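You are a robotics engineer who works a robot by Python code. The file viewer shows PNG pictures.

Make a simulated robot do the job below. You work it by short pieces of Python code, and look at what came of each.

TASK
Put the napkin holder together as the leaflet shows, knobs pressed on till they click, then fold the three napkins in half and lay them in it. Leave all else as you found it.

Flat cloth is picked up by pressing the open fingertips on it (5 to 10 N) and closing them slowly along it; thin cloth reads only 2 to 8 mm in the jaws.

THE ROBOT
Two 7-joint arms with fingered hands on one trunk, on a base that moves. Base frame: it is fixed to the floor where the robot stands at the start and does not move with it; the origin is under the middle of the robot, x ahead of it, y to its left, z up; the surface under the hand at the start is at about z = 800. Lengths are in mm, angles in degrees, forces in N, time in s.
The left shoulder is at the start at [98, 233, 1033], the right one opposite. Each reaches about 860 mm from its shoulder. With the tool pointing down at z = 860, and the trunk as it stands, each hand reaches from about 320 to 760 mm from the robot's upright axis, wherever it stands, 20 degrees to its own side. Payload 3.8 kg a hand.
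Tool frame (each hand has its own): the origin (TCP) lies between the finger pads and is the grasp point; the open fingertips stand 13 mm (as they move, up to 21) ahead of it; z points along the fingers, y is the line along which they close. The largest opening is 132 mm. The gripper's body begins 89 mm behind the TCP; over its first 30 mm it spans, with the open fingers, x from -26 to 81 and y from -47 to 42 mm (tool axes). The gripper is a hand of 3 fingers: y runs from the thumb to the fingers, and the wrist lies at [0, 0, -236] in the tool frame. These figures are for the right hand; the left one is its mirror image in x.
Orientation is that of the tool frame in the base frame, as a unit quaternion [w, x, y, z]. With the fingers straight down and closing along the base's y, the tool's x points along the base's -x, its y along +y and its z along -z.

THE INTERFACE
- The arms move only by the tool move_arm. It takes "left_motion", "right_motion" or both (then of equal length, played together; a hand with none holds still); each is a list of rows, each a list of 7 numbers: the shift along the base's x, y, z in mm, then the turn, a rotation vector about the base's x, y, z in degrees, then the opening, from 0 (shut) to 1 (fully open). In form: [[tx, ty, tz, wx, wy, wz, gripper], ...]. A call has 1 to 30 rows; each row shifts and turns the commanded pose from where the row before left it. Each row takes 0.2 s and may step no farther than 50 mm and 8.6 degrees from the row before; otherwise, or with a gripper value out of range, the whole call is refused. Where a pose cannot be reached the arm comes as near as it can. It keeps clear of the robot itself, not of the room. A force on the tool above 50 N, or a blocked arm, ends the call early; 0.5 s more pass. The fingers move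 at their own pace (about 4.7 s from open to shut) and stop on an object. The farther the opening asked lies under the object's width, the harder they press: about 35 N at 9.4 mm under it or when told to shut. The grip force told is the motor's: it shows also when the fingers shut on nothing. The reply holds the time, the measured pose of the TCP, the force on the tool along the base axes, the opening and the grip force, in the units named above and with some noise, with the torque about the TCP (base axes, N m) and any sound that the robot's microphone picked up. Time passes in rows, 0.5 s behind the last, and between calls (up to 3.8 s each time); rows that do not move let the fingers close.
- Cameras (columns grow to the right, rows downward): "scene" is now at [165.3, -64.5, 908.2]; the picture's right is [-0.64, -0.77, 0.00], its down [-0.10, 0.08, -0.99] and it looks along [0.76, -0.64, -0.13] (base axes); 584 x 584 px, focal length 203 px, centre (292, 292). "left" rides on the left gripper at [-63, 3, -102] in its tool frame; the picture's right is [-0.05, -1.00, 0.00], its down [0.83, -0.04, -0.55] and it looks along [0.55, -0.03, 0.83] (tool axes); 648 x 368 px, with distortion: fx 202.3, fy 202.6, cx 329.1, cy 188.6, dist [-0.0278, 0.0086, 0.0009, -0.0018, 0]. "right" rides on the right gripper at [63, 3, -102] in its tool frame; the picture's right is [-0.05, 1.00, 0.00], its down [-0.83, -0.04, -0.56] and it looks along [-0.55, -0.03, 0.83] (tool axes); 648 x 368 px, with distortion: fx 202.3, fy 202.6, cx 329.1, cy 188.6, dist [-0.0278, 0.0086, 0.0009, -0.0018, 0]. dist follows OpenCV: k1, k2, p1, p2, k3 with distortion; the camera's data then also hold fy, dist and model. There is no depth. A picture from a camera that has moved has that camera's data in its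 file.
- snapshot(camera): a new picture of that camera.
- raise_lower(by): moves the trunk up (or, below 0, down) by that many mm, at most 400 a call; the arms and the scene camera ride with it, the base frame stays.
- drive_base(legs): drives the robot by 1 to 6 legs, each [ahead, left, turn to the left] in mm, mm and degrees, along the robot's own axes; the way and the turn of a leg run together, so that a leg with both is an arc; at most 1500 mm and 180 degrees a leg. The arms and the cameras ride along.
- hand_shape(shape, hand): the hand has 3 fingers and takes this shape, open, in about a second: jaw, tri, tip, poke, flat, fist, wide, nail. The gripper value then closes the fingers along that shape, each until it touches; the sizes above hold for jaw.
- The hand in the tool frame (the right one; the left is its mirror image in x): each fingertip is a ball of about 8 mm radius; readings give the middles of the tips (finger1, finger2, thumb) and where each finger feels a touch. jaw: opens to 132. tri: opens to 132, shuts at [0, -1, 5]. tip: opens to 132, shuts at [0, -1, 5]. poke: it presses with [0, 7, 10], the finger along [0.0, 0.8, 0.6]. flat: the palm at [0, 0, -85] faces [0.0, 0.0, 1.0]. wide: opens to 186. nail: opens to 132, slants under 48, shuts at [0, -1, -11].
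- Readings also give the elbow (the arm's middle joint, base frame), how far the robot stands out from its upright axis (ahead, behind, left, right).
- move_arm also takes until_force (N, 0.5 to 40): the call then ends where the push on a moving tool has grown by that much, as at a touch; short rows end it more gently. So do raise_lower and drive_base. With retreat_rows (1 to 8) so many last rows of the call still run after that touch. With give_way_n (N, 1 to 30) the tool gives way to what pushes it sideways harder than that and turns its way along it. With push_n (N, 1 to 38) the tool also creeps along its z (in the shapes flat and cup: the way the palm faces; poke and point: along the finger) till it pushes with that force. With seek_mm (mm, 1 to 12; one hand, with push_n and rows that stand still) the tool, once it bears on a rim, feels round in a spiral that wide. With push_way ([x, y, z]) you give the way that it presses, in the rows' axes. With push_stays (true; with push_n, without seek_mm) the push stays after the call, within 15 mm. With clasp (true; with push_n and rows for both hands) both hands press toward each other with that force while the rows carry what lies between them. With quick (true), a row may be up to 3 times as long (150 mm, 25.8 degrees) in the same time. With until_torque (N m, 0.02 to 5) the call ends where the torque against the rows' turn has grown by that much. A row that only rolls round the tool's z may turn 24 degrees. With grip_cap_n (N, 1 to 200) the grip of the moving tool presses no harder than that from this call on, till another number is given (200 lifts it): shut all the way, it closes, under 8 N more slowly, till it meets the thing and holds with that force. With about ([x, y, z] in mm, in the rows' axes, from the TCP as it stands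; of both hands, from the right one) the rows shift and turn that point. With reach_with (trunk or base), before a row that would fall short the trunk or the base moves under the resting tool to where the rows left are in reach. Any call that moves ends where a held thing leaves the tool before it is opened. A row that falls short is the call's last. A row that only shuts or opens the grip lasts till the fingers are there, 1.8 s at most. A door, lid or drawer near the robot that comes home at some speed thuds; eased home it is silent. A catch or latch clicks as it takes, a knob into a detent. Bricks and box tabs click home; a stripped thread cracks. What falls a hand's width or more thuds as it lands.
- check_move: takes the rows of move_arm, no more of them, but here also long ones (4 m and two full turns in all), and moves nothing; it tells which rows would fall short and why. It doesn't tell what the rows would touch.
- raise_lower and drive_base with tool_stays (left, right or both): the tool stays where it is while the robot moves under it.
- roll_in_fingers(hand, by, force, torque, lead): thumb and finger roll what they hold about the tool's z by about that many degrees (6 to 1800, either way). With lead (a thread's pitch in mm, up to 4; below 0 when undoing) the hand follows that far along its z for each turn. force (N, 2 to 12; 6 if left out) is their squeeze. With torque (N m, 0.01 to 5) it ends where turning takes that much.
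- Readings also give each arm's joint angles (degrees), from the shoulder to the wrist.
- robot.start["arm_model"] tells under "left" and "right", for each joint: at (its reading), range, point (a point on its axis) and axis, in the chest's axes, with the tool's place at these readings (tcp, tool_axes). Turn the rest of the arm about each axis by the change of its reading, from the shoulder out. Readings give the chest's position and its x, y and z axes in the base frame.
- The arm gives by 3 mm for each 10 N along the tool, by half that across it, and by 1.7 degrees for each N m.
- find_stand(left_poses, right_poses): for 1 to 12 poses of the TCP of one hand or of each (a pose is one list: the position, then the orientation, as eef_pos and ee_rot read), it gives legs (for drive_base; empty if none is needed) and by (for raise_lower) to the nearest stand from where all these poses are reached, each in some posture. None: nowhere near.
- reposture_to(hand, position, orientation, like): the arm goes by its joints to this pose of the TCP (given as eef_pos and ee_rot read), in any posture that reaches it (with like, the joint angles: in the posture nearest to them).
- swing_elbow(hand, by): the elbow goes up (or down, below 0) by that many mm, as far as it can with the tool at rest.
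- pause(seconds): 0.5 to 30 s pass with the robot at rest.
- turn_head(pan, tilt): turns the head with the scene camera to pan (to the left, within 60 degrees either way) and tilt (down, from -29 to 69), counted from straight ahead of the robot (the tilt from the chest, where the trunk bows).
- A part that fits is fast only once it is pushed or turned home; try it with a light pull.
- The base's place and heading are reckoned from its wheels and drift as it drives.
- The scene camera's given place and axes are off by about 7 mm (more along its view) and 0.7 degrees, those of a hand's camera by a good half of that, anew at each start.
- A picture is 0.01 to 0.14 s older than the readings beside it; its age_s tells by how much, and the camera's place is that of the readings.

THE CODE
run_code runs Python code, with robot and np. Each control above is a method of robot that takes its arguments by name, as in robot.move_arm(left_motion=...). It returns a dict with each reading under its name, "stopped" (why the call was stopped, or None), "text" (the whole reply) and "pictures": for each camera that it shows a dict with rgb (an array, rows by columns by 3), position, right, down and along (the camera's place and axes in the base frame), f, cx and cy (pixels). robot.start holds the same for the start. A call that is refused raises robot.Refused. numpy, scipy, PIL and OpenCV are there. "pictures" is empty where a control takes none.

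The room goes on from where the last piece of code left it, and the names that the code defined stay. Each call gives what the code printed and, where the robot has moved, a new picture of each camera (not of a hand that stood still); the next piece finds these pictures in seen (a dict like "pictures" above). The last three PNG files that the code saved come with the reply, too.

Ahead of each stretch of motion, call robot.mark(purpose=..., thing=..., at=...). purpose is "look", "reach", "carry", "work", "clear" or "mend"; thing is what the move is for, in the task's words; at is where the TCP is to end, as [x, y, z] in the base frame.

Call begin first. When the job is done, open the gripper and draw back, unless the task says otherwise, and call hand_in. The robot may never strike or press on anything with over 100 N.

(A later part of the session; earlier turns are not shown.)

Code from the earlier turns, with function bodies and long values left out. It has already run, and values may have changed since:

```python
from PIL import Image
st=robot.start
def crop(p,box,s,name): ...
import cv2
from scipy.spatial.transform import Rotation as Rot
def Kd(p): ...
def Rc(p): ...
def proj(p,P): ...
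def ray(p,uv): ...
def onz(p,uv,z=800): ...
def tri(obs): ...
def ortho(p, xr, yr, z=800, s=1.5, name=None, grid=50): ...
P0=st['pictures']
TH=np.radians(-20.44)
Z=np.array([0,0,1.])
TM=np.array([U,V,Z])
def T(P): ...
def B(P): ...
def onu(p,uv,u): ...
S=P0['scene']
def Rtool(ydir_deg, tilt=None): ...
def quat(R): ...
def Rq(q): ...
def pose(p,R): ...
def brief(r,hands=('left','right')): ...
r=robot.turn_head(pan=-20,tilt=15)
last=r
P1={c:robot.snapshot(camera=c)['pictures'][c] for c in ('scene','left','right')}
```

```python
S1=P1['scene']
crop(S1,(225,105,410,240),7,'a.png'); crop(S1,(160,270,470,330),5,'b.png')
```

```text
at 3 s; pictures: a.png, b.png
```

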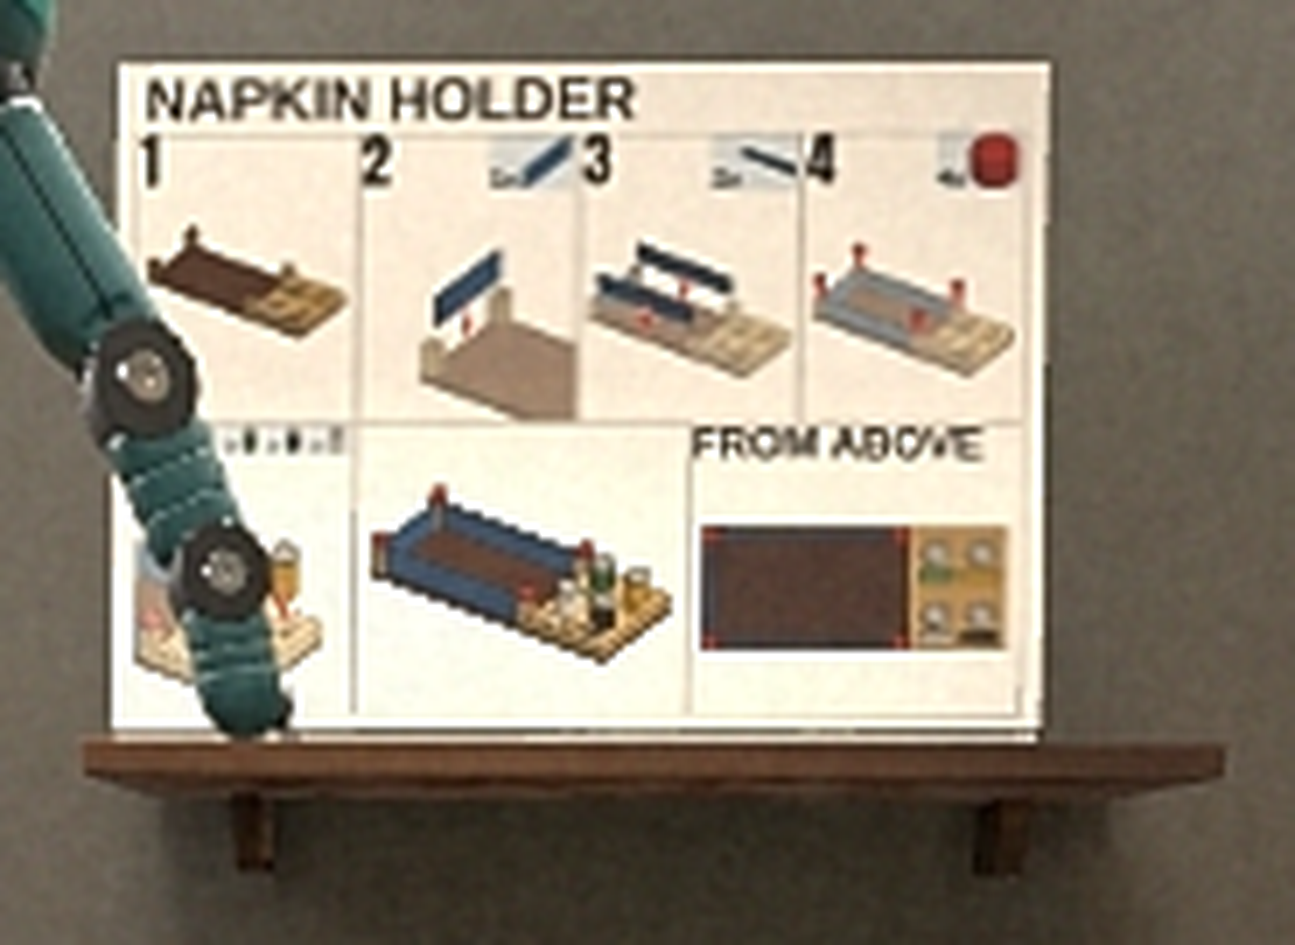

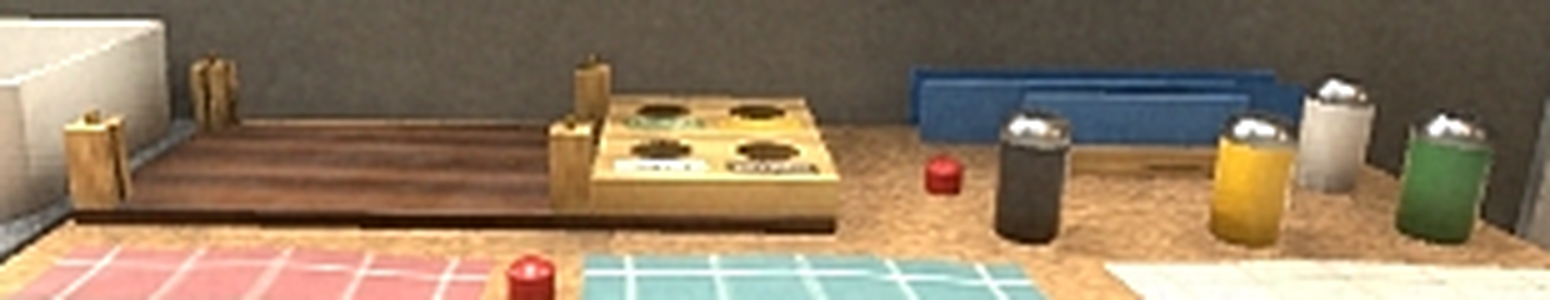

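```python
def cp(box,s,x,y): return (box[0]+x/s-0.5,box[1]+y/s-0.5)
def tt(name,obs):
    X,e=tri(obs); print(name,T(X),[x.tolist() for x in e]); return X@TM.T
a=(125,180);b=(225,105);a2=(125,85)
tt('shelf FR top',[(S,cp(a,7,1245,198)),(S1,cp(b,7,1225,745))])
tt('shelf FR bot',[(S,cp(a,7,1245,224)),(S1,cp(b,7,1225,775))])
tt('shelf BR bot',[(S,cp(a,7,1172,270)),(S1,cp(b,7,1108,797))])
tt('leaf TR',[(S,cp(a2,7,1050,288)),(S1,cp(b,7,1051,63))])
tt('leaf TL',[(S,cp(a2,7,90,70)),(S1,cp(b,7,117,62))])
tt('bracket',[(S,cp(a,7,1078,336)),(S1,cp(b,7,998,873))])
c=(0,260);d=(160,270)
tt('stud FL',[(S,cp(c,6,198,136)),(S1,cp(d,5,93,116))])
tt('stud BL',[(S,cp(c,6,486,108)),(S1,cp(d,5,212,57))])
tt('stud FR',[(S,cp(c,6,1079,121)),(S1,cp(d,5,572,121))])
tt('stud BR',[(S,cp(c,6,1138,99)),(S1,cp(d,5,592,60))])
tt('base FR',[(S,cp(c,6,1460,253)),(S1,cp(d,5,837,232))])
tt('base FL',[(S,cp(c,6,152,320)),(S1,cp(d,5,78,224))])
print(T(onz(S1,[(61,396),(584,399),(200,446),(420,446)],800)))
print(T(onz(S1,[(250,445),(420,445)],0)))
for u in (1000,1050,1100): print(T(onu(S1,[cp(b,7,85,745),cp(b,7,1225,745)],u)))
```

```text
shelf FR top [ 880.1 -291.2 1114.9] [[0.2, -0.1], [-0.3, 0.1]]
shelf FR bot [ 877.4 -290.9 1101.8] [[0.4, -0.2], [-0.5, 0.2]]
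shelf BR bot [ 996.5 -291.3 1103.7] [[-0.2, 0.1], [0.2, -0.1]]
leaf TR [ 934.  -205.6 1396.6] [[0.1, -0.1], [-0.2, 0.1]]
leaf TL [ 967.4  205.5 1415. ] [[0.3, -0.0], [-0.3, 0.1]]
bracket [1004.7 -238.  1065. ] [[0.3, -0.1], [-0.4, 0.1]]
stud FL [794.2 389.5 872.8] [[0.4, -0.1], [-0.2, 0.1]]
stud BL [961.6 389.8 874.4] [[0.2, -0.0], [-0.1, 0.0]]
stud FR [783.7  97.6 872.9] [[0.6, -0.2], [-0.5, 0.2]]
stud BR [954.   96.9 874.3] [[-0.0, 0.0], [0.0, -0.0]]
base FR [778.8 -63.3 805. ] [[0.2, -0.1], [-0.2, 0.1]]
base FL [783.5 402.6 806.8] [[0.5, -0.1], [-0.3, 0.1]]
[[ 457.3  394.2  800. ]
 [ 457.7 -400.3  800. ]
 [ 381.8  146.3  800. ]
 [ 383.8 -110.3  800. ]]
[[1008.8  261.     0. ]
 [1015.8 -617.1    0. ]]
[[1000.   248.1 1130. ]
 [1000.  -350.1 1129.4]]
[[1050.   261.3 1135.9]
 [1050.  -374.4 1135.3]]
[[1100.   274.4 1141.9]
 [1100.  -398.6 1141.2]]
at 3 s; pictures: none, as the robot has not moved
```

```python
from scipy.optimize import least_squares
AM=st['arm_model']
def fk(h,q,chest=None):
    m=AM[h]; R=np.eye(3); t=np.zeros(3); pts=[]
    for i in range(7):
        p=np.array(m['point'][i]); ax=np.array(m['axis'][i]); ax=ax/np.linalg.norm(ax)
        pts.append(R@p+t)
        Ri=Rot.from_rotvec(ax*np.radians(q[i]-m['at'][i])).as_matrix()
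        t=R@(p-Ri@p)+t; R=R@Ri
    tcp=R@np.array(m['tcp'])+t; Rt=R@np.array(m['tool_axes']).T
    pts=np.array(pts)
    if chest is not None:
        cpos,cax=chest; return cpos+cax.T@tcp, cax.T@Rt, cpos+pts@cax
    return tcp,Rt,pts
def chest_of(r): return np.array(r['chest position']),np.array(r['chest axes'])
for h in ('left','right'):
    p,R,pts=fk(h,last[h+'_joint angles'],chest_of(last)); print(h,p,last[h+'_eef_pos'],np.round(quat(R),3),last[h+'_ee_rot']); print(np.round(pts))
# overlay on start picture to size up the links
im=cv2.resize(S['rgb'],None,fx=3,fy=3,interpolation=cv2.INTER_CUBIC)
p,R,pts=fk('right',st['right_joint angles'],chest_of(st))
for P_ in list(pts[3:])+[p]+[p-R[:,2]*d for d in (89,140)]:
    uv=(proj(S,P_)+.5)*3; dep=(P_-S['position'])@S['along']; print(np.round(P_),dep)
    if uv[0]>0:
        a_=np.linspace(0,2*np.pi,40); dv=(P_-S['position']);dv/=np.linalg.norm(dv);e1=np.cross(dv,Z);e1/=np.linalg.norm(e1);e2=np.cross(dv,e1)
        c_=(proj(S,P_+40*(np.outer(np.cos(a_),e1)+np.outer(np.sin(a_),e2)))+.5)*3
        cv2.polylines(im,[c_.astype(np.int32)],True,(255,0,0),1); cv2.circle(im,tuple(int(x) for x in uv),3,(255,255,0),-1)
Image.fromarray(im[:750,900:]).save('a.png')
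```

```text
left [ 516.7494184   -26.16891046 1086.31472642] [516.8, -26.0, 1086.1] [ 0.001 -0.004  1.    -0.002] [0.001, -0.004, 1.0, -0.002]
[[  33.  174. 1141.]
 [  58.  234. 1163.]
 [ 152.  240. 1188.]
 [ 371.  225. 1249.]
 [ 435.  154. 1276.]
 [ 517.  -25. 1323.]
 [ 517.  -25. 1268.]]
right [ 383.65308444 -412.29516915 1133.44251382] [383.4, -412.4, 1133.7] [ 0.002  0.001  1.    -0.002] [0.002, 0.001, 1.0, -0.002]
[[  33. -174. 1141.]
 [  38. -243. 1140.]
 [  47. -318. 1200.]
 [  95. -488. 1343.]
 [ 192. -479. 1364.]
 [ 383. -412. 1370.]
 [ 383. -412. 1315.]]
[ 150. -540. 1112.] 265.7412583410213
[ 232. -516. 1164.] 305.7340347403006
[ 382. -412. 1250.] 342.9024795039473
[ 382. -412. 1195.] 350.1038201037947
[ 383. -412. 1014.] 373.7617844851339
[ 383. -412. 1103.] 362.15664281226833
[ 383. -412. 1154.] 355.50650544916556
at 3 s; pictures: a.png
```

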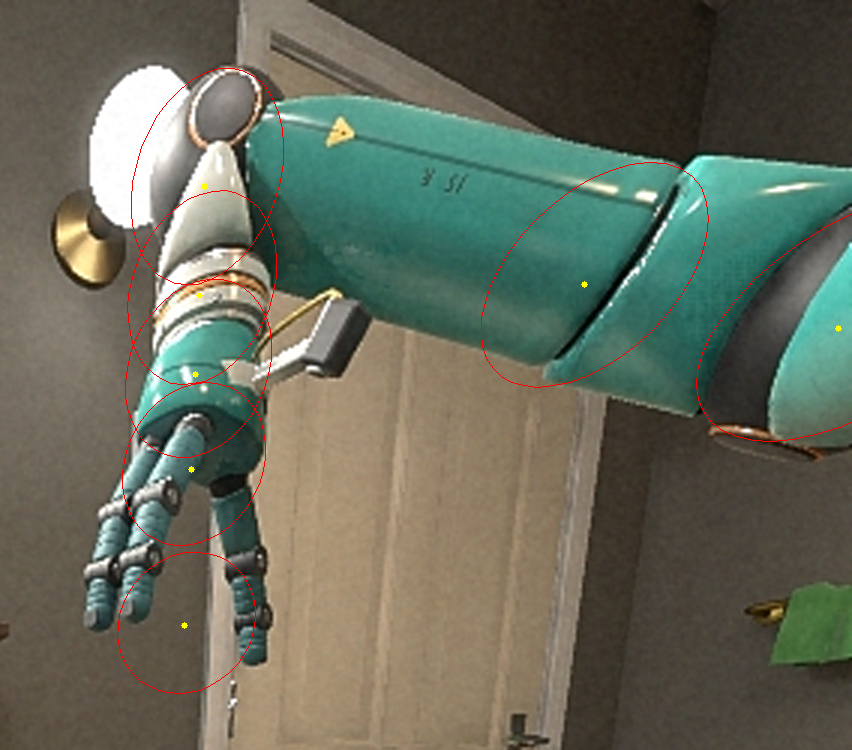

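```python
def chest_at(bu,bv,hd=0,lvl='hi'):
    c0,ax={'hi':(np.array([14.1,2.5,1146.5]),np.array([[0.9572,0,-0.2895],[0,1,0],[0.2895,0,0.9572]])),
           'lo':(np.array([51.9,2.5,1022.2]),np.array([[0.856,0,-0.5169],[0,1,0],[0.5169,0,0.856]])),
           'mid':(np.array([33,2.5,1085]),np.array([[0.9135,0,-0.4067],[0,1,0],[0.4067,0,0.9135]]))}[lvl]
    Rz=Rot.from_euler('z',TH+np.radians(hd)).as_matrix()
    return B([bu,bv,0])+Rz@c0, ax@Rz.T
def ik(h,p,R,chest,seed,w=0.02):
    rg=np.array(AM[h]['range'])
    def f(q):
        pp,RR,_=fk(h,q,chest)
        return np.r_[pp-p,200*Rot.from_matrix(RR@R.T).as_rotvec(),w*(q-seed)]
    s=least_squares(f,np.clip(seed,rg[:,0]+1,rg[:,1]-1),bounds=(rg[:,0],rg[:,1]))
    return s.x,np.linalg.norm(s.fun[:6])
def show(h,pT,R,chest,seed):
    q,e=ik(h,B(pT),R,chest,np.array(seed,float)); _,_,pts=fk(h,q,chest)
    print(h,pT,'err %.1f'%e,np.round(q),'elbow',np.round(T(pts[3])),'wrist',np.round(T(pts[5]))); return q
for lvl in ('hi','lo'):
  ch=chest_at(370,-100,0,lvl); print(lvl)
  sd=[110,40,-60,40,-80,90,-100]
  Rl=Rtool(0,[-50,0,0]); print(T(Rl.T))
  for pT in ([935,-285,850],[995,-285,850],[800,245,860],[975,245,860]): show('left',pT,Rl,ch,sd)
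  show('left',[885,395,860],Rtool(90,[0,-50,0]),ch,sd)
  Rr=Rtool(180,[22,0,0]); sd=[90,60,40,40,-60,90,60]
  for pT in ([935,-285,850],[995,-285,850]): show('right',pT,Rr,ch,sd)
```

```text
hi
[[-0.   0.6 -0.8]
 [ 1.  -0.  -0. ]
 [-0.  -0.8 -0.6]]
left [935, -285, 850] err 0.0 [  83.   14.  -55.   52.  -82.   53. -144.] elbow [ 724.  107. 1026.] wrist [ 935. -104. 1002.]
left [995, -285, 850] err 8.3 [  95.    0.  -58.   11.  -61.   59. -170.] elbow [ 717.   14. 1076.] wrist [ 983. -102. 1003.]
left [800, 245, 860] err 0.0 [  26.   60.    2.   86.  -71.   93. -172.] elbow [503. 414. 984.] wrist [ 800.  426. 1012.]
left [975, 245, 860] err 42.4 [  58.   49.   -6.   52.  -90.   96. -172.] elbow [ 643.  338. 1011.] wrist [ 935.  398. 1036.]
left [885, 395, 860] err 0.0 [  12.   42.   24.  109. -134.   65.  -91.] elbow [426. 368. 906.] wrist [ 704.  395. 1012.]
right [935, -285, 850] err 0.0 [  63.   43.  -25.   78. -106.   95.   32.] elbow [ 669. -492. 1001.] wrist [ 935. -374. 1069.]
right [995, -285, 850] err 0.0 [  73.   37.  -26.   56. -109.   94.   21.] elbow [ 707. -445. 1030.] wrist [ 995. -374. 1069.]
lo
[[-0.   0.6 -0.8]
 [ 1.  -0.  -0. ]
 [-0.  -0.8 -0.6]]
left [935, -285, 850] err 0.0 [ 102.   27.  -52.   76.  -88.   59. -120.] elbow [782. 146. 941.] wrist [ 935. -104. 1002.]
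left [995, -285, 850] err 0.0 [ 107.   21.  -50.   54.  -81.   62. -136.] elbow [785. 105. 961.] wrist [ 995. -104. 1002.]
left [800, 245, 860] err 0.0 [  42.   56.   31.   99.  -71.  115. -148.] elbow [559. 397. 837.] wrist [ 800.  426. 1012.]
left [975, 245, 860] err 0.1 [  80.   62.   -8.   51.  -77.  108. -172.] elbow [692. 358. 941.] wrist [ 975.  426. 1012.]
left [885, 395, 860] err 0.0 [  34.   44.   46.  121. -129.   94.  -91.] elbow [514. 367. 783.] wrist [ 704.  395. 1012.]
right [935, -285, 850] err 0.0 [ 82.  52. -16.  92. -97. 109.  46.] elbow [ 718. -508.  913.] wrist [ 935. -374. 1069.]
right [995, -285, 850] err 0.0 [  90.   48.  -20.   74. -102.  108.   36.] elbow [ 747. -474.  936.] wrist [ 995. -374. 1069.]
at 3 s; pictures: none, as the robot has not moved
```

```python
grip={'left':1.0,'right':1.0}
def cur(h): return np.array(last[h+'_eef_pos'],float),Rq(last[h+'_ee_rot'])
def upd(r):
    global last
    last={**last,**r}; return r
def seg_rows(p0,R0,wps,g0,step=40,rstep=7.5,n=None,ease=True):
    # wps: list of (pos(base), R or None, grip or None); flowing path through them
    ps=[np.array(p0,float)];Rs=[R0];gs=[g0]
    for p,R,g in wps:
        ps.append(np.array(p,float));Rs.append(Rs[-1] if R is None else R);gs.append(gs[-1] if g is None else g)
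    L=[max(np.linalg.norm(ps[i+1]-ps[i])/step,np.degrees(Rot.from_matrix(Rs[i+1]@Rs[i].T).magnitude())/rstep,1e-6) for i in range(len(ps)-1)]
    cs=np.r_[0,np.cumsum(L)];tot=cs[-1]
    if n is None: n=int(np.ceil(tot-1e-6))+(1 if ease and tot>2 else 0); n=max(n,1)
    w=np.ones(n)
    if ease and n>=4 and n>=tot+1-1e-6: w[0]=w[-1]=0.5
    s=np.cumsum(w)/w.sum()*tot
    rows=[];pp,Rp=ps[0],Rs[0]
    for x in s:
        i=min(np.searchsorted(cs,x-1e-9)-1,len(L)-1);i=max(i,0);f=min(1,(x-cs[i])/L[i])
        p=ps[i]+(ps[i+1]-ps[i])*f;R=Rot.from_rotvec(Rot.from_matrix(Rs[i+1]@Rs[i].T).as_rotvec()*f).as_matrix()@Rs[i]
        rows.append([*map(float,p-pp),*map(float,np.degrees(Rot.from_matrix(R@Rp.T).as_rotvec())),float(gs[i+1])]);pp,Rp=p,R
    return rows
def plan(h,wps,**k):
    p0,R0=cur(h); return seg_rows(p0,R0,[(B(p),R,g) for p,R,g in wps],grip[h],**k)
def run(left=None,right=None,quiet=False,**kw):
    m={}
    n=max(len(x) for x in (left,right) if x)
    for h,x in (('left',left),('right',right)):
        if x: m[h]=x+[[0,0,0,0,0,0,x[-1][6]]]*(n-len(x)); grip[h]=x[-1][6]
    for i in range(0,n,30):
        r=upd(robot.move_arm(**{h+'_motion':x[i:i+30] for h,x in m.items()},**kw))
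        if r['stopped']: break
    if not quiet: brief(r,tuple(m))
    return r
def chk(left=None,right=None):
    print(robot.check_move(**{h+'_motion':x for h,x in (('left',left),('right',right)) if x})['text'])
def mark(purpose,thing,pT): robot.mark(purpose=purpose,thing=thing,at=[float(round(x,1)) for x in B(pT)])
Rl=Rtool(180+20.44)
tg=np.array([390,400,1030.])@TM.T
rows=plan('left',[(tg,Rl,1)],step=45); chk(left=rows)
mark('reach','napkin holder',tg)
run(left=rows)
```

```text
every row is in reach
left fingertips at the last pose, as now bent (base frame): [[315.0, 412.0, 1025.0], [315.0, 388.0, 1025.0], [464.0, 400.0, 1026.0]]
t 6.2 stopped None base [-0.3, -2.5, 0.2] chest [13.4, -0.0, 1147.2] out [470.0, 280.0, 610.0, 570.0] travel [-442.0, 39.0]
left T [ 224.3  511.1 1030.4] F [ 0.   0.2 -0.2] tq [-0.04, 0.04, 0.0] w 131.9 g 0.0 j [98.5, 105.6, -71.5, 114.8, -71.7, 90.9, 32.7] el [ -73.1  548.  1250.9]
  > left joints allow a turn about the tool's z of: [200.0, -140.0]
at 6 s; pictures: scene, left
```

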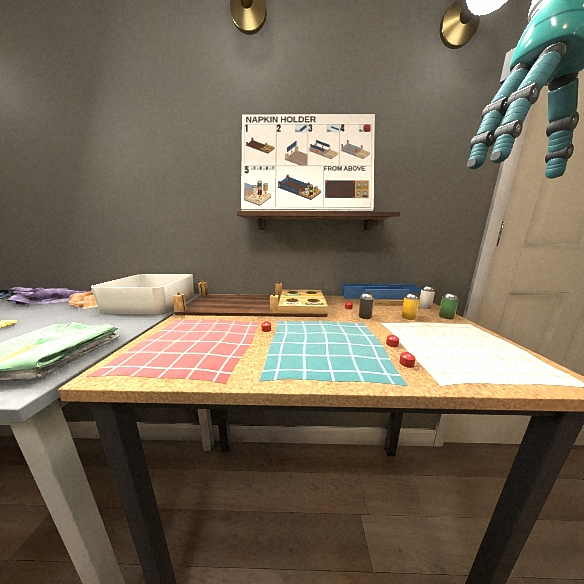

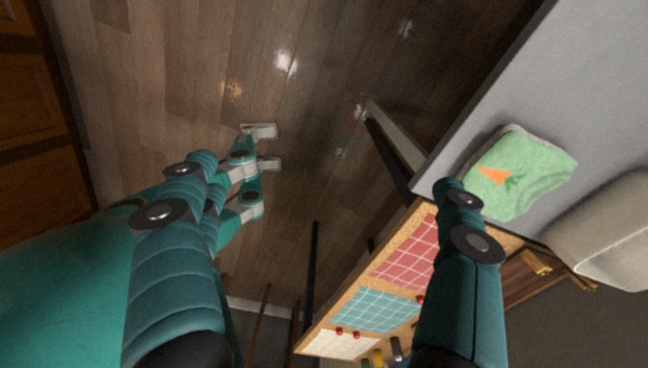

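```python
mark('reach','end board',[715,-460,1134])
r=upd(robot.drive_base(legs=[[320,-100,-20.6]])); brief(r)
r=upd(robot.turn_head(pan=0,tilt=20))
print(T([*r['robot x, y, heading'][:2],0]))
def snap(*cams): return {c:robot.snapshot(camera=c)['pictures'][c] for c in (cams or ('scene','left','right'))}
P2=snap()
```

```text
t 8.7 stopped None base [291.8, -151.9, -20.5] chest [301.9, -153.8, 1147.2] out [470.0, 280.0, 610.0, 570.0] travel [-443.0, 39.0]
left T [ 713.   361.  1030.2] F [ 0.2 -0.2 -0.1] tq [0.05, 0.02, 0.0] w 131.9 g 0.0 j [98.5, 105.3, -71.5, 114.7, -71.8, 91.3, 33.3] el [ 448.6  500.1 1251. ]
right T [ 706.4 -451.4 1133.4] F [ 0.1  0.  -0.3] tq [-0.01, 0.02, 0.0] w 131.9 g 0.1 j [14.7, 129.1, 12.6, 99.2, -51.1, 91.3, 109.4] el [ 417.4 -526.4 1344. ]
[326.7 -40.5   0. ]
at 10 s; pictures: scene, right, left
```

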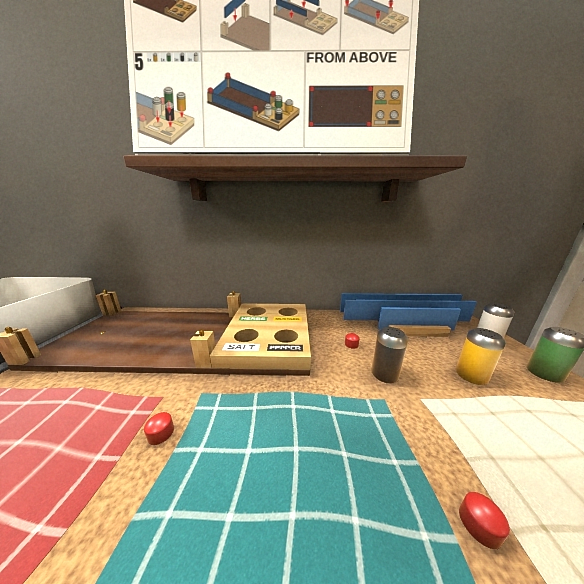

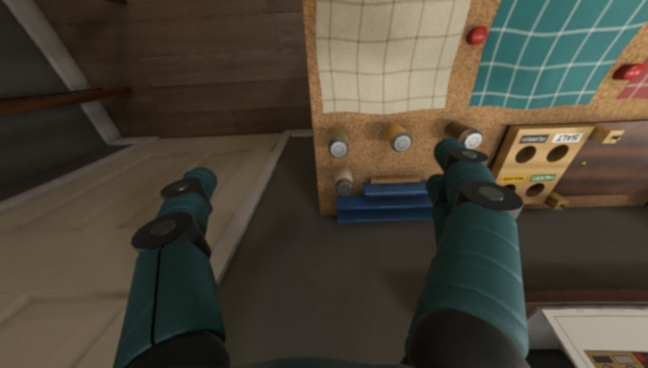

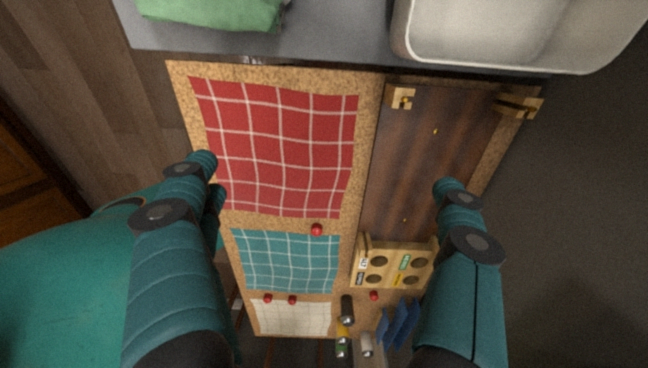

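```python
def snapavg(c,n=6):
    ps=[robot.snapshot(camera=c)['pictures'][c] for i in range(n)]
    p=dict(ps[-1]); p['rgb']=np.clip(np.mean([x['rgb'].astype(float) for x in ps],0)+.5,0,255).astype(np.uint8)
    for k in ('position','right','down','along'): p[k]=np.mean([x[k] for x in ps],0)
    return p
P2={c:snapavg(c) for c in ('scene','left','right')}
S2=P2['scene']
crop(S2,(120,0,480,210),4,'a.png'); crop(S2,(0,275,320,385),5,'b.png'); crop(S2,(320,275,584,395),6,'c.png')
print(robot.snapshot(camera='scene')['text'])
```

```text
taken
at 10 s; pictures: a.png, b.png, c.png
```

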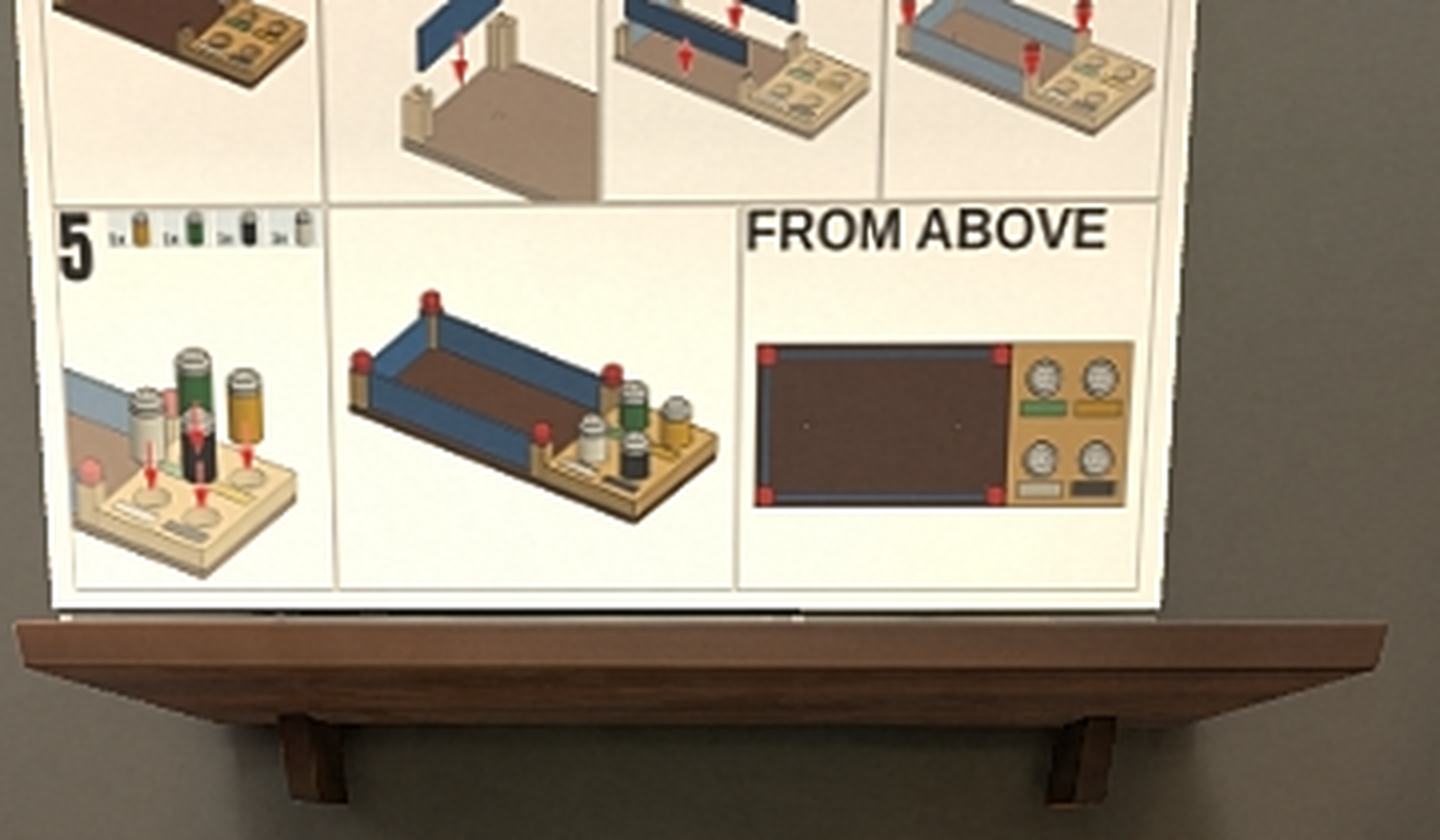

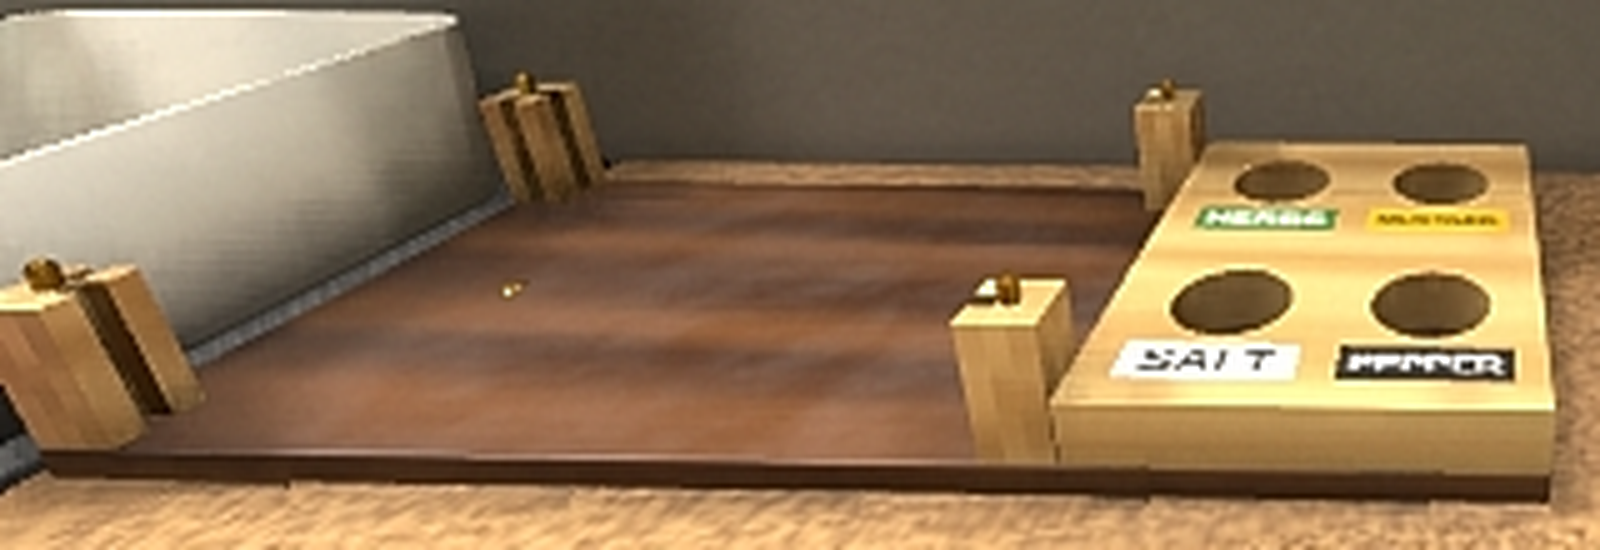

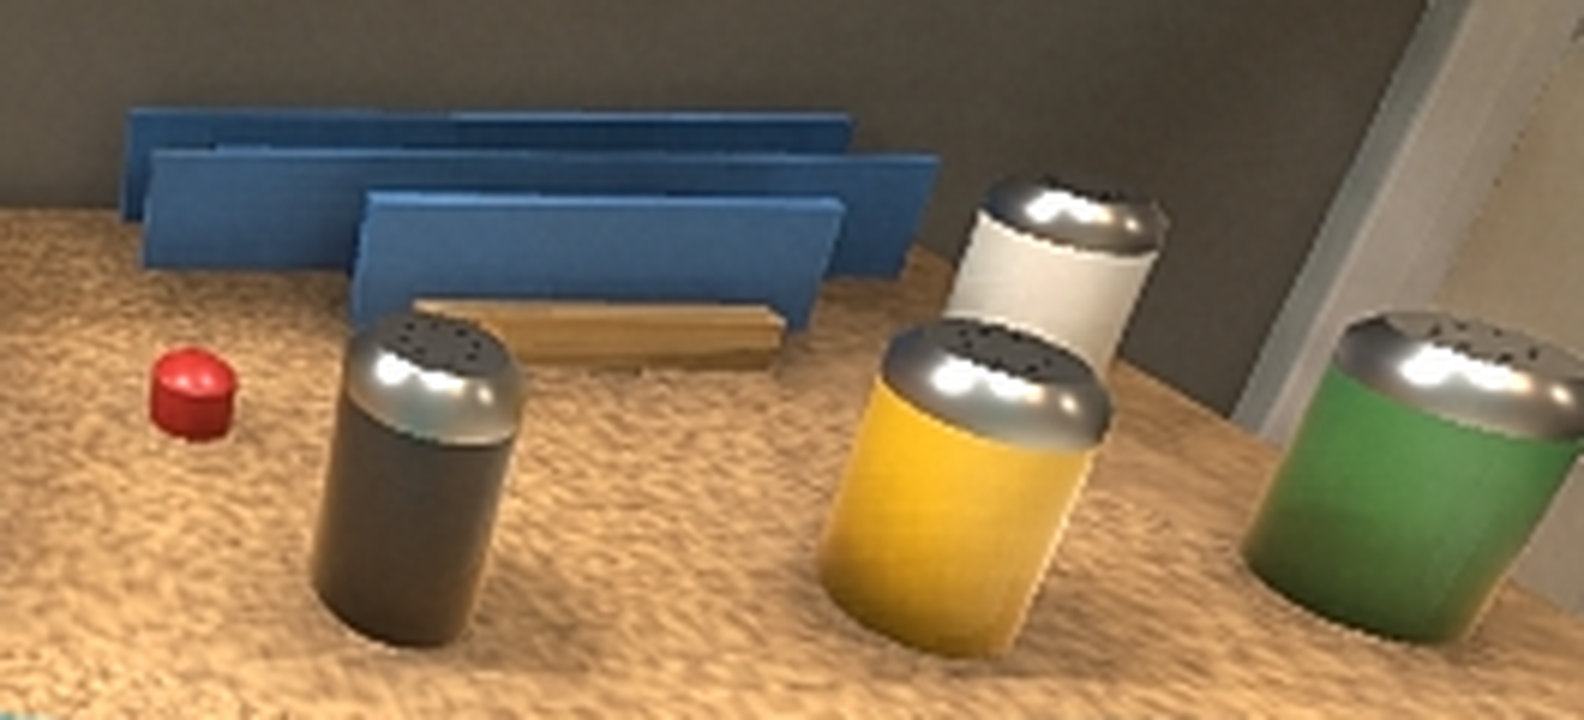

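```python
L2=P2['left'];R2=P2['right']
crop(L2,(370,60,560,140),8,'a.png'); crop(L2,(300,215,460,368),7,'b.png'); crop(R2,(310,110,648,368),4.5,'c.png')
```

```text
at 10 s; pictures: a.png, b.png, c.png
```

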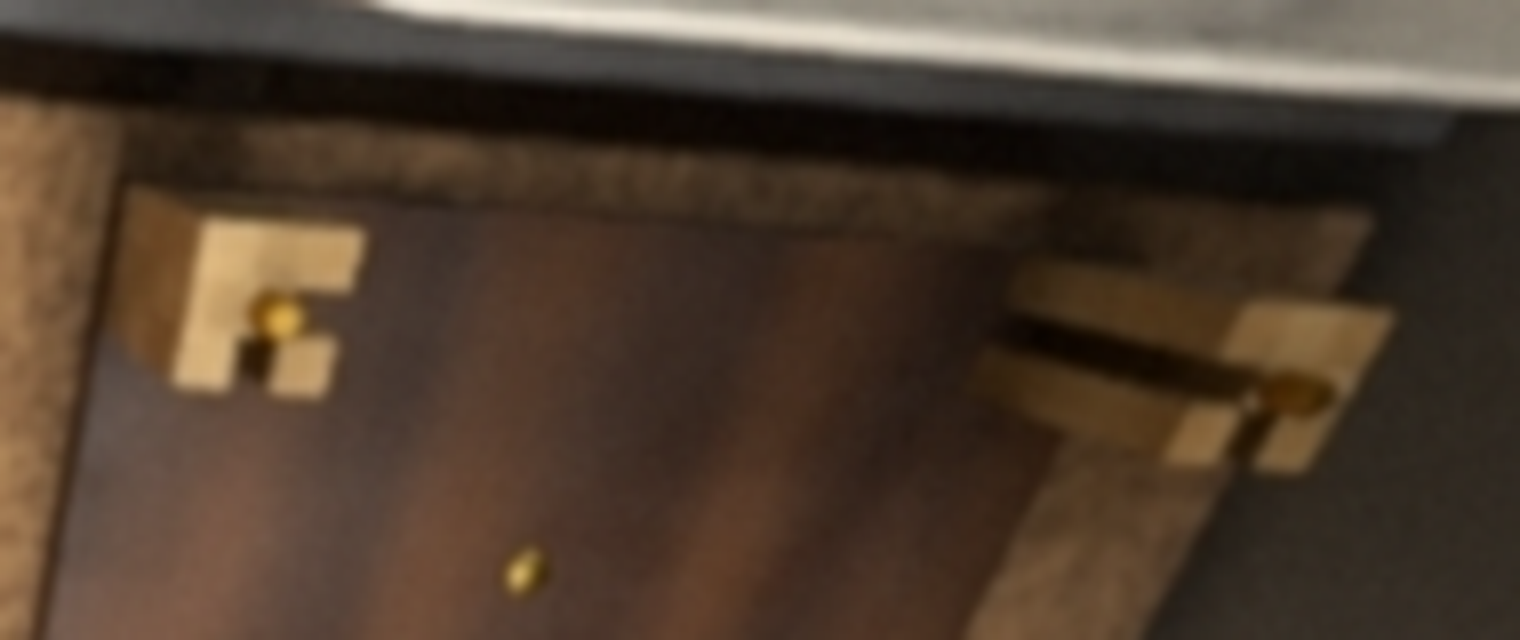

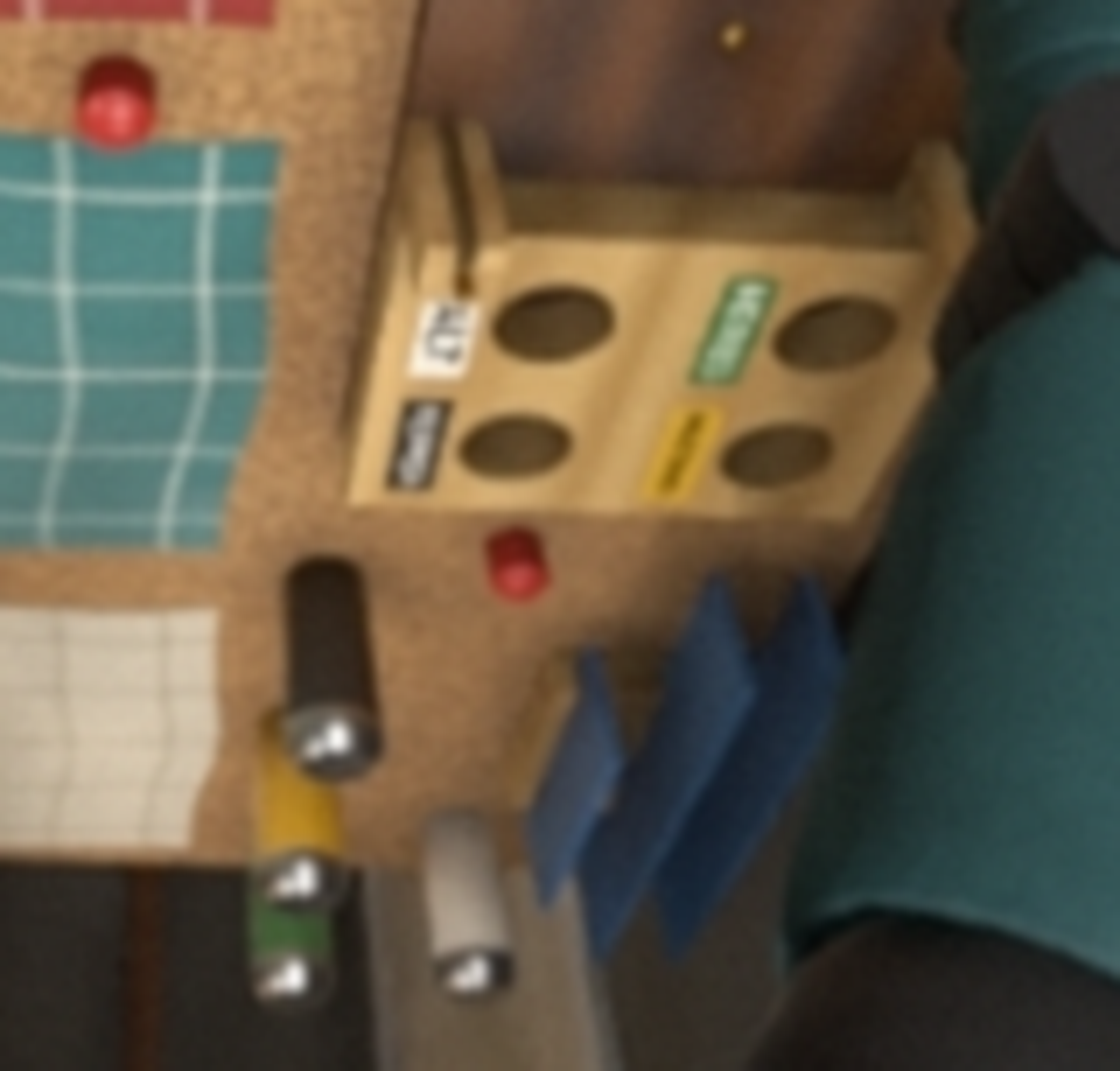

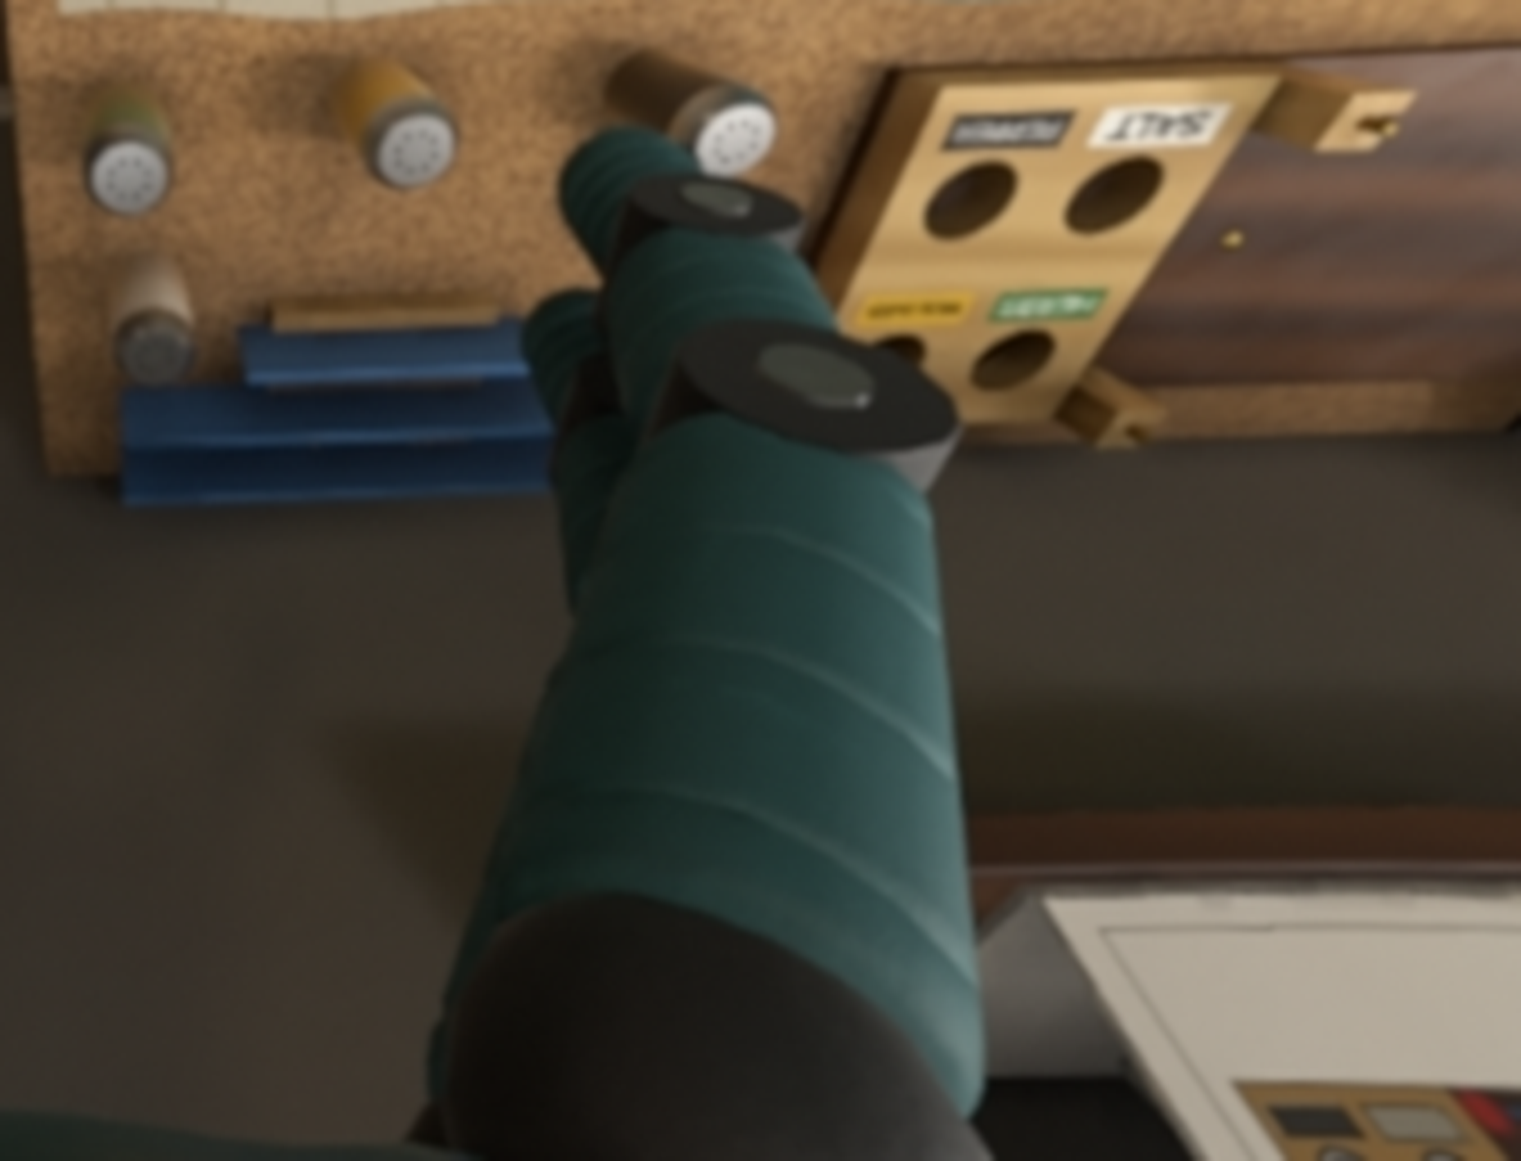

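```python
PIC={'S0':(S,'scene',0),'S1':(S1,'scene',0),'S2':(S2,'scene',1),'L2':(L2,'left',1),'R2':(R2,'right',1),'R0':(P0['right'],'right',0)}
OBS={}
def add(pic,box,s,**pts):
    for k,(x,y) in pts.items(): OBS.setdefault(k,{})[pic]=cp(box,s,x,y)
add('S2',(0,275),5,screwL=(512,291),hS=(1232,301),hP=(1431,305),hH=(1282,181),hM=(1441,183),bFR=(1554,409),bBR=(1529,146),
    FR_fl=(950,321),FR_fr=(1035,324),FR_br=(1069,281),FR_bl=(985,279),BL_fl=(480,101),BL_br=(578,84),FL_br=(137,265),FL_fr=(47,309),BR_fl=(1134,106),BR_fr=(1193,108),BR_br=(1203,91),tBL=(605,160))
add('L2',(370,60),8,screwL=(525,572),FL_br=(328,400),FL_fr=(172,388),BL_fl=(1250,300),BL_br=(1305,473),tBL=(1372,213))
add('L2',(300,215),7,screwR=(732,37),hS=(553,323),hP=(516,446),hH=(835,333),hM=(777,455),bFR=(350,503),bBR=(857,520),sTL=(622,760),mTL=(757,680),kTL=(845,655),sTR=(545,910),mTR=(598,962),kTR=(675,962))
add('R2',(310,110),4.5,hP=(971,201),hS=(1114,195),hH=(1013,360),screwR=(1232,239),bFR=(940,86),FR_fl=(1414,90),FR_fr=(1352,93),FR_br=(1316,152),FR_bl=(1376,149),sTR=(247,385),mTR=(123,447),kTR=(125,503),green=(128,177),yellow=(416,149),black=(735,138),white=(157,352),BR_fl=(1168,408),BR_br=(1096,447))
add('S2',(320,275),6,sTL=(370,195),mTL=(155,152),kTL=(132,110),sTR=(842,202),mTR=(940,158),kTR=(852,117),black=(440,342),yellow=(1003,346),green=(1480,338),white=(1080,188))
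add('S2',(120,0),4,shFLt=(15,623),shFLb=(25,665),shFRt=(1387,625),shFRb=(1376,668),shBL=(220,724),shBR=(1195,721))
add('S1',(225,105),7,shFLt=(85,745),shFLb=(88,772),shFRt=(1225,745),shFRb=(1225,775),shBR=(1108,797),shBL=(158,795))
add('S0',(125,180),7,shFRt=(1245,198),shFRb=(1245,224),shBR=(1172,270))
add('S1',(160,270),5,hS=(661,149),hP=(766,150),hH=(664,111),hM=(757,112),bFR=(838,179),bBR=(804,99),kTL=(913,68),kTR=(1276,72),sTL=(1024,92),sTR=(1248,95),FR_fl=(548,131),FR_fr=(589,131),FL_br=(124,116))
add('S0',(0,260),6,bFR=(1460,192),bBR=(1432,144),FR_fl=(1050,133),FL_br=(270,147))
add('R0',(180,200),4,hP=(782,330),hS=(884,349),hM=(721,409),hH=(814,425),bFR=(762,262),bBR=(646,432),sTL=(437,381),sTR=(160,332),mTL=(527,428),kTL=(507,460))
def adj(p,m,b=None,e=None):
    q=dict(p); R=Rc(p); pos=p['position']+m[:3]@R; R=(R.T@Rot.from_rotvec(np.radians(m[3:])).as_matrix()).T
    if e is not None: pos=pos+e[:3]; R=R@Rot.from_rotvec(np.radians(e[3:])).as_matrix().T
    if b is not None:
        Rz=Rot.from_euler('z',b[2],degrees=True).as_matrix(); c0=B([800,0,0]); pos=Rz@(pos-c0)+c0+[b[0],b[1],0]; R=R@Rz.T
    q['position']=pos;q['right'],q['down'],q['along']=R; return q
def BA(ref=1,extra=None,verbose=True):
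    names=[k for k in OBS if len(OBS[k])>1]; cams=['scene','left','right']; stands=sorted({v[2] for v in PIC.values()}-{ref}); pics=list(PIC)
    X0=np.array([tri([(PIC[pc][0],uv) for pc,uv in OBS[k].items()])[0] for k in names])
    nb=len(stands);o1=18;o2=o1+3*nb;o3=o2+6*len(pics)
    byp={pc:([i for i,k in enumerate(names) if pc in OBS[k]]) for pc in pics}
    uvs={pc:np.array([OBS[names[i]][pc] for i in byp[pc]]) for pc in pics}
    def cam(x,pc):
        p,c,s=PIC[pc];i=cams.index(c);j=pics.index(pc)
        return adj(p,x[6*i:6*i+6],None if s==ref else x[o1+3*stands.index(s):][:3],x[o2+6*j:][:6])
    def f(x):
        X=x[o3:].reshape(-1,3);res=[]
        for pc in pics:
            if byp[pc]: res.append((proj(cam(x,pc),X[byp[pc]])-uvs[pc]).ravel()/0.4)
        res+= [x[:6]/[5,5,7,.6,.6,.6],x[6:12]/[2.5,2.5,3.5,.35,.35,.35],x[12:18]/[2.5,2.5,3.5,.35,.35,.35],x[o1:o2]/np.tile([10,10,1.],nb)]
        for j,pc in enumerate(pics): res.append(x[o2+6*j:][:6]/([.7,.7,.7,.08,.08,.08] if PIC[pc][1]=='scene' else [2,2,2,.25,.25,.25]))
        if extra: res.append(extra(dict(zip(names,X@TM.T))))
        return np.concatenate(res)
    s=least_squares(f,np.r_[np.zeros(o3),X0.ravel()],loss='soft_l1',f_scale=2,max_nfev=25)
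    x=s.x;X=x[o3:].reshape(-1,3)
    M={c:x[6*i:6*i+6] for i,c in enumerate(cams)};C={pc:cam(x,pc) for pc in pics}
    if verbose:
        print({c:np.round(v,2).tolist() for c,v in M.items()},np.round(x[o1:o2],2))
        for j,pc in enumerate(pics): print(pc,np.round(x[o2+6*j:][:6],2))
        for k,Xi in zip(names,X): print(k,T(Xi),{pc:round(float(np.linalg.norm(proj(C[pc],Xi)-uv)),1) for pc,uv in OBS[k].items()})
    return M,C,dict(zip(names,X@TM.T))
M,C,PT=BA()
```

```text
{'scene': [3.64, -1.89, 3.14, -0.3, -0.06, -0.33], 'left': [-1.1, -2.45, -0.79, 0.03, -0.23, 0.31], 'right': [0.72, -0.39, -0.68, 0.58, 0.22, 0.22]} [-3.22 -1.85 -0.19]
S0 [ 0.32 -0.04  0.    0.01  0.01 -0.01]
S1 [-0.19  0.02 -0.42  0.01  0.05  0.02]
S2 [-0.06 -0.18  0.5  -0.02 -0.06 -0.01]
L2 [-0.27  1.57 -0.57  0.02  0.01 -0.19]
R2 [ 0.92  0.1  -0.84  0.1   0.14 -0.  ]
R0 [-1.16  0.07  0.88  0.12  0.06 -0.03]
screwL [881.8 333.9 811.5] {'S2': 0.1, 'L2': 0.1}
hS [837.9  37.7 836.2] {'S2': 0.1, 'L2': 0.0, 'R2': 0.1, 'S1': 0.0, 'R0': 0.1}
hP [837.2 -31.4 836. ] {'S2': 0.3, 'L2': 0.1, 'R2': 0.4, 'S1': 0.1, 'R0': 0.3}
hH [933.1  36.3 836.4] {'S2': 0.1, 'L2': 0.1, 'R2': 0.2, 'S1': 0.1, 'R0': 0.3}
hM [932.4 -33.  836.2] {'S2': 0.1, 'L2': 0.2, 'S1': 0.1, 'R0': 0.2}
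bFR [781.4 -69.8 835.1] {'S2': 0.3, 'L2': 0.4, 'R2': 0.4, 'S1': 0.2, 'S0': 1.1, 'R0': 0.1}
bBR [973.3 -72.9 836.9] {'S2': 0.3, 'L2': 0.4, 'S1': 0.3, 'S0': 0.5, 'R0': 0.5}
FR_fl [783.9 104.6 862.8] {'S2': 0.4, 'R2': 0.5, 'S1': 0.3, 'S0': 0.6}
FR_fr [783.6  80.5 862.3] {'S2': 0.2, 'R2': 0.2, 'S1': 0.6}
FR_br [807.4  80.  863.3] {'S2': 0.8, 'R2': 0.8}
FR_bl [808.5 106.4 862.6] {'S2': 0.4, 'R2': 0.4}
BL_fl [955.  396.9 862.5] {'S2': 0.4, 'L2': 0.2}
BL_br [978.7 372.  863. ] {'S2': 0.0, 'L2': 0.0}
FL_br [812.7 374.8 863. ] {'S2': 0.2, 'L2': 0.4, 'S1': 0.2, 'S0': 0.4}
FL_fr [789.4 374.2 860.8] {'S2': 0.5, 'L2': 0.7}
BR_fl [949.1 102.1 863.8] {'S2': 0.6, 'R2': 0.4}
BR_br [973.2  78.2 863.2] {'S2': 0.0, 'R2': 0.0}
tBL [1018.9  406.7  807.3] {'S2': 0.6, 'L2': 0.3}
screwR [878.3 143.6 812.3] {'L2': 0.0, 'R2': 0.0}
sTL [ 911.9 -223.7  857.2] {'L2': 0.1, 'S2': 0.2, 'S1': 0.3, 'R0': 0.1}
mTL [ 953.1 -159.9  855.1] {'L2': 0.4, 'S2': 0.5, 'R0': 0.4}
kTL [ 991.4 -161.3  856.5] {'L2': 4.9, 'S2': 0.4, 'S1': 0.1, 'R0': 0.8}
sTR [ 908.  -380.6  857.7] {'L2': 0.3, 'R2': 1.1, 'S2': 0.4, 'S1': 0.1, 'R0': 0.3}
mTR [ 945.7 -445.   858.5] {'L2': 0.2, 'R2': 0.4, 'S2': 0.5}
kTR [ 986.2 -445.   858.2] {'L2': 0.1, 'R2': 0.2, 'S2': 0.0, 'S1': 0.4}
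green [ 789.3 -437.2  876.1] {'R2': 0.2, 'S2': 0.1}
yellow [ 783.7 -317.8  876.3] {'R2': 0.5, 'S2': 0.3}
black [ 784.9 -185.6  876. ] {'R2': 0.1, 'S2': 0.1}
white [ 877.9 -426.2  875.4] {'R2': 0.4, 'S2': 0.3}
shFLt [ 891.3  214.  1113.9] {'S2': 0.2, 'S1': 0.6}
shFLb [ 891.7  214.1 1100.6] {'S2': 0.0, 'S1': 0.0}
shFRt [ 884.3 -297.8 1113.9] {'S2': 0.1, 'S1': 0.1, 'S0': 0.3}
shFRb [ 888.5 -300.8 1101.3] {'S2': 0.1, 'S1': 0.3, 'S0': 0.4}
shBL [1024.6  211.6 1100.6] {'S2': 0.1, 'S1': 0.3}
shBR [1002.5 -298.3 1101. ] {'S2': 0.1, 'S1': 0.3, 'S0': 0.4}
at 10 s; pictures: none, as the robot has not moved
```

```python
crop(S1,(100,400,480,470),4,'a.png'); crop(R2,(80,90,350,320),5,'b.png'); crop(S2,(150,160,430,215),5.5,'c.png')
print(T(onz(C['S1'],[(250,445),(300,445),(420,445)],0)))
print(T(onz(C['R2'],[cp((310,110),4.5,48,476),cp((310,110),4.5,1000,447),cp((310,110),4.5,1500,432)],800)))
print(T(onz(C['L2'],[cp((370,60),8,1372,213),cp((370,60),8,1142,640)],800)))
```

```text
[[ 999.3  249.2    0. ]
 [1002.3   -7.7    0. ]
 [1009.5 -627.2    0. ]]
[[1014.3 -491.6  800. ]
 [1025.9  105.6  800. ]
 [1030.   407.5  800. ]]
[[1026.3  405.9  800. ]
 [1027.6  323.1  800. ]]
at 10 s; pictures: a.png, b.png, c.png
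```

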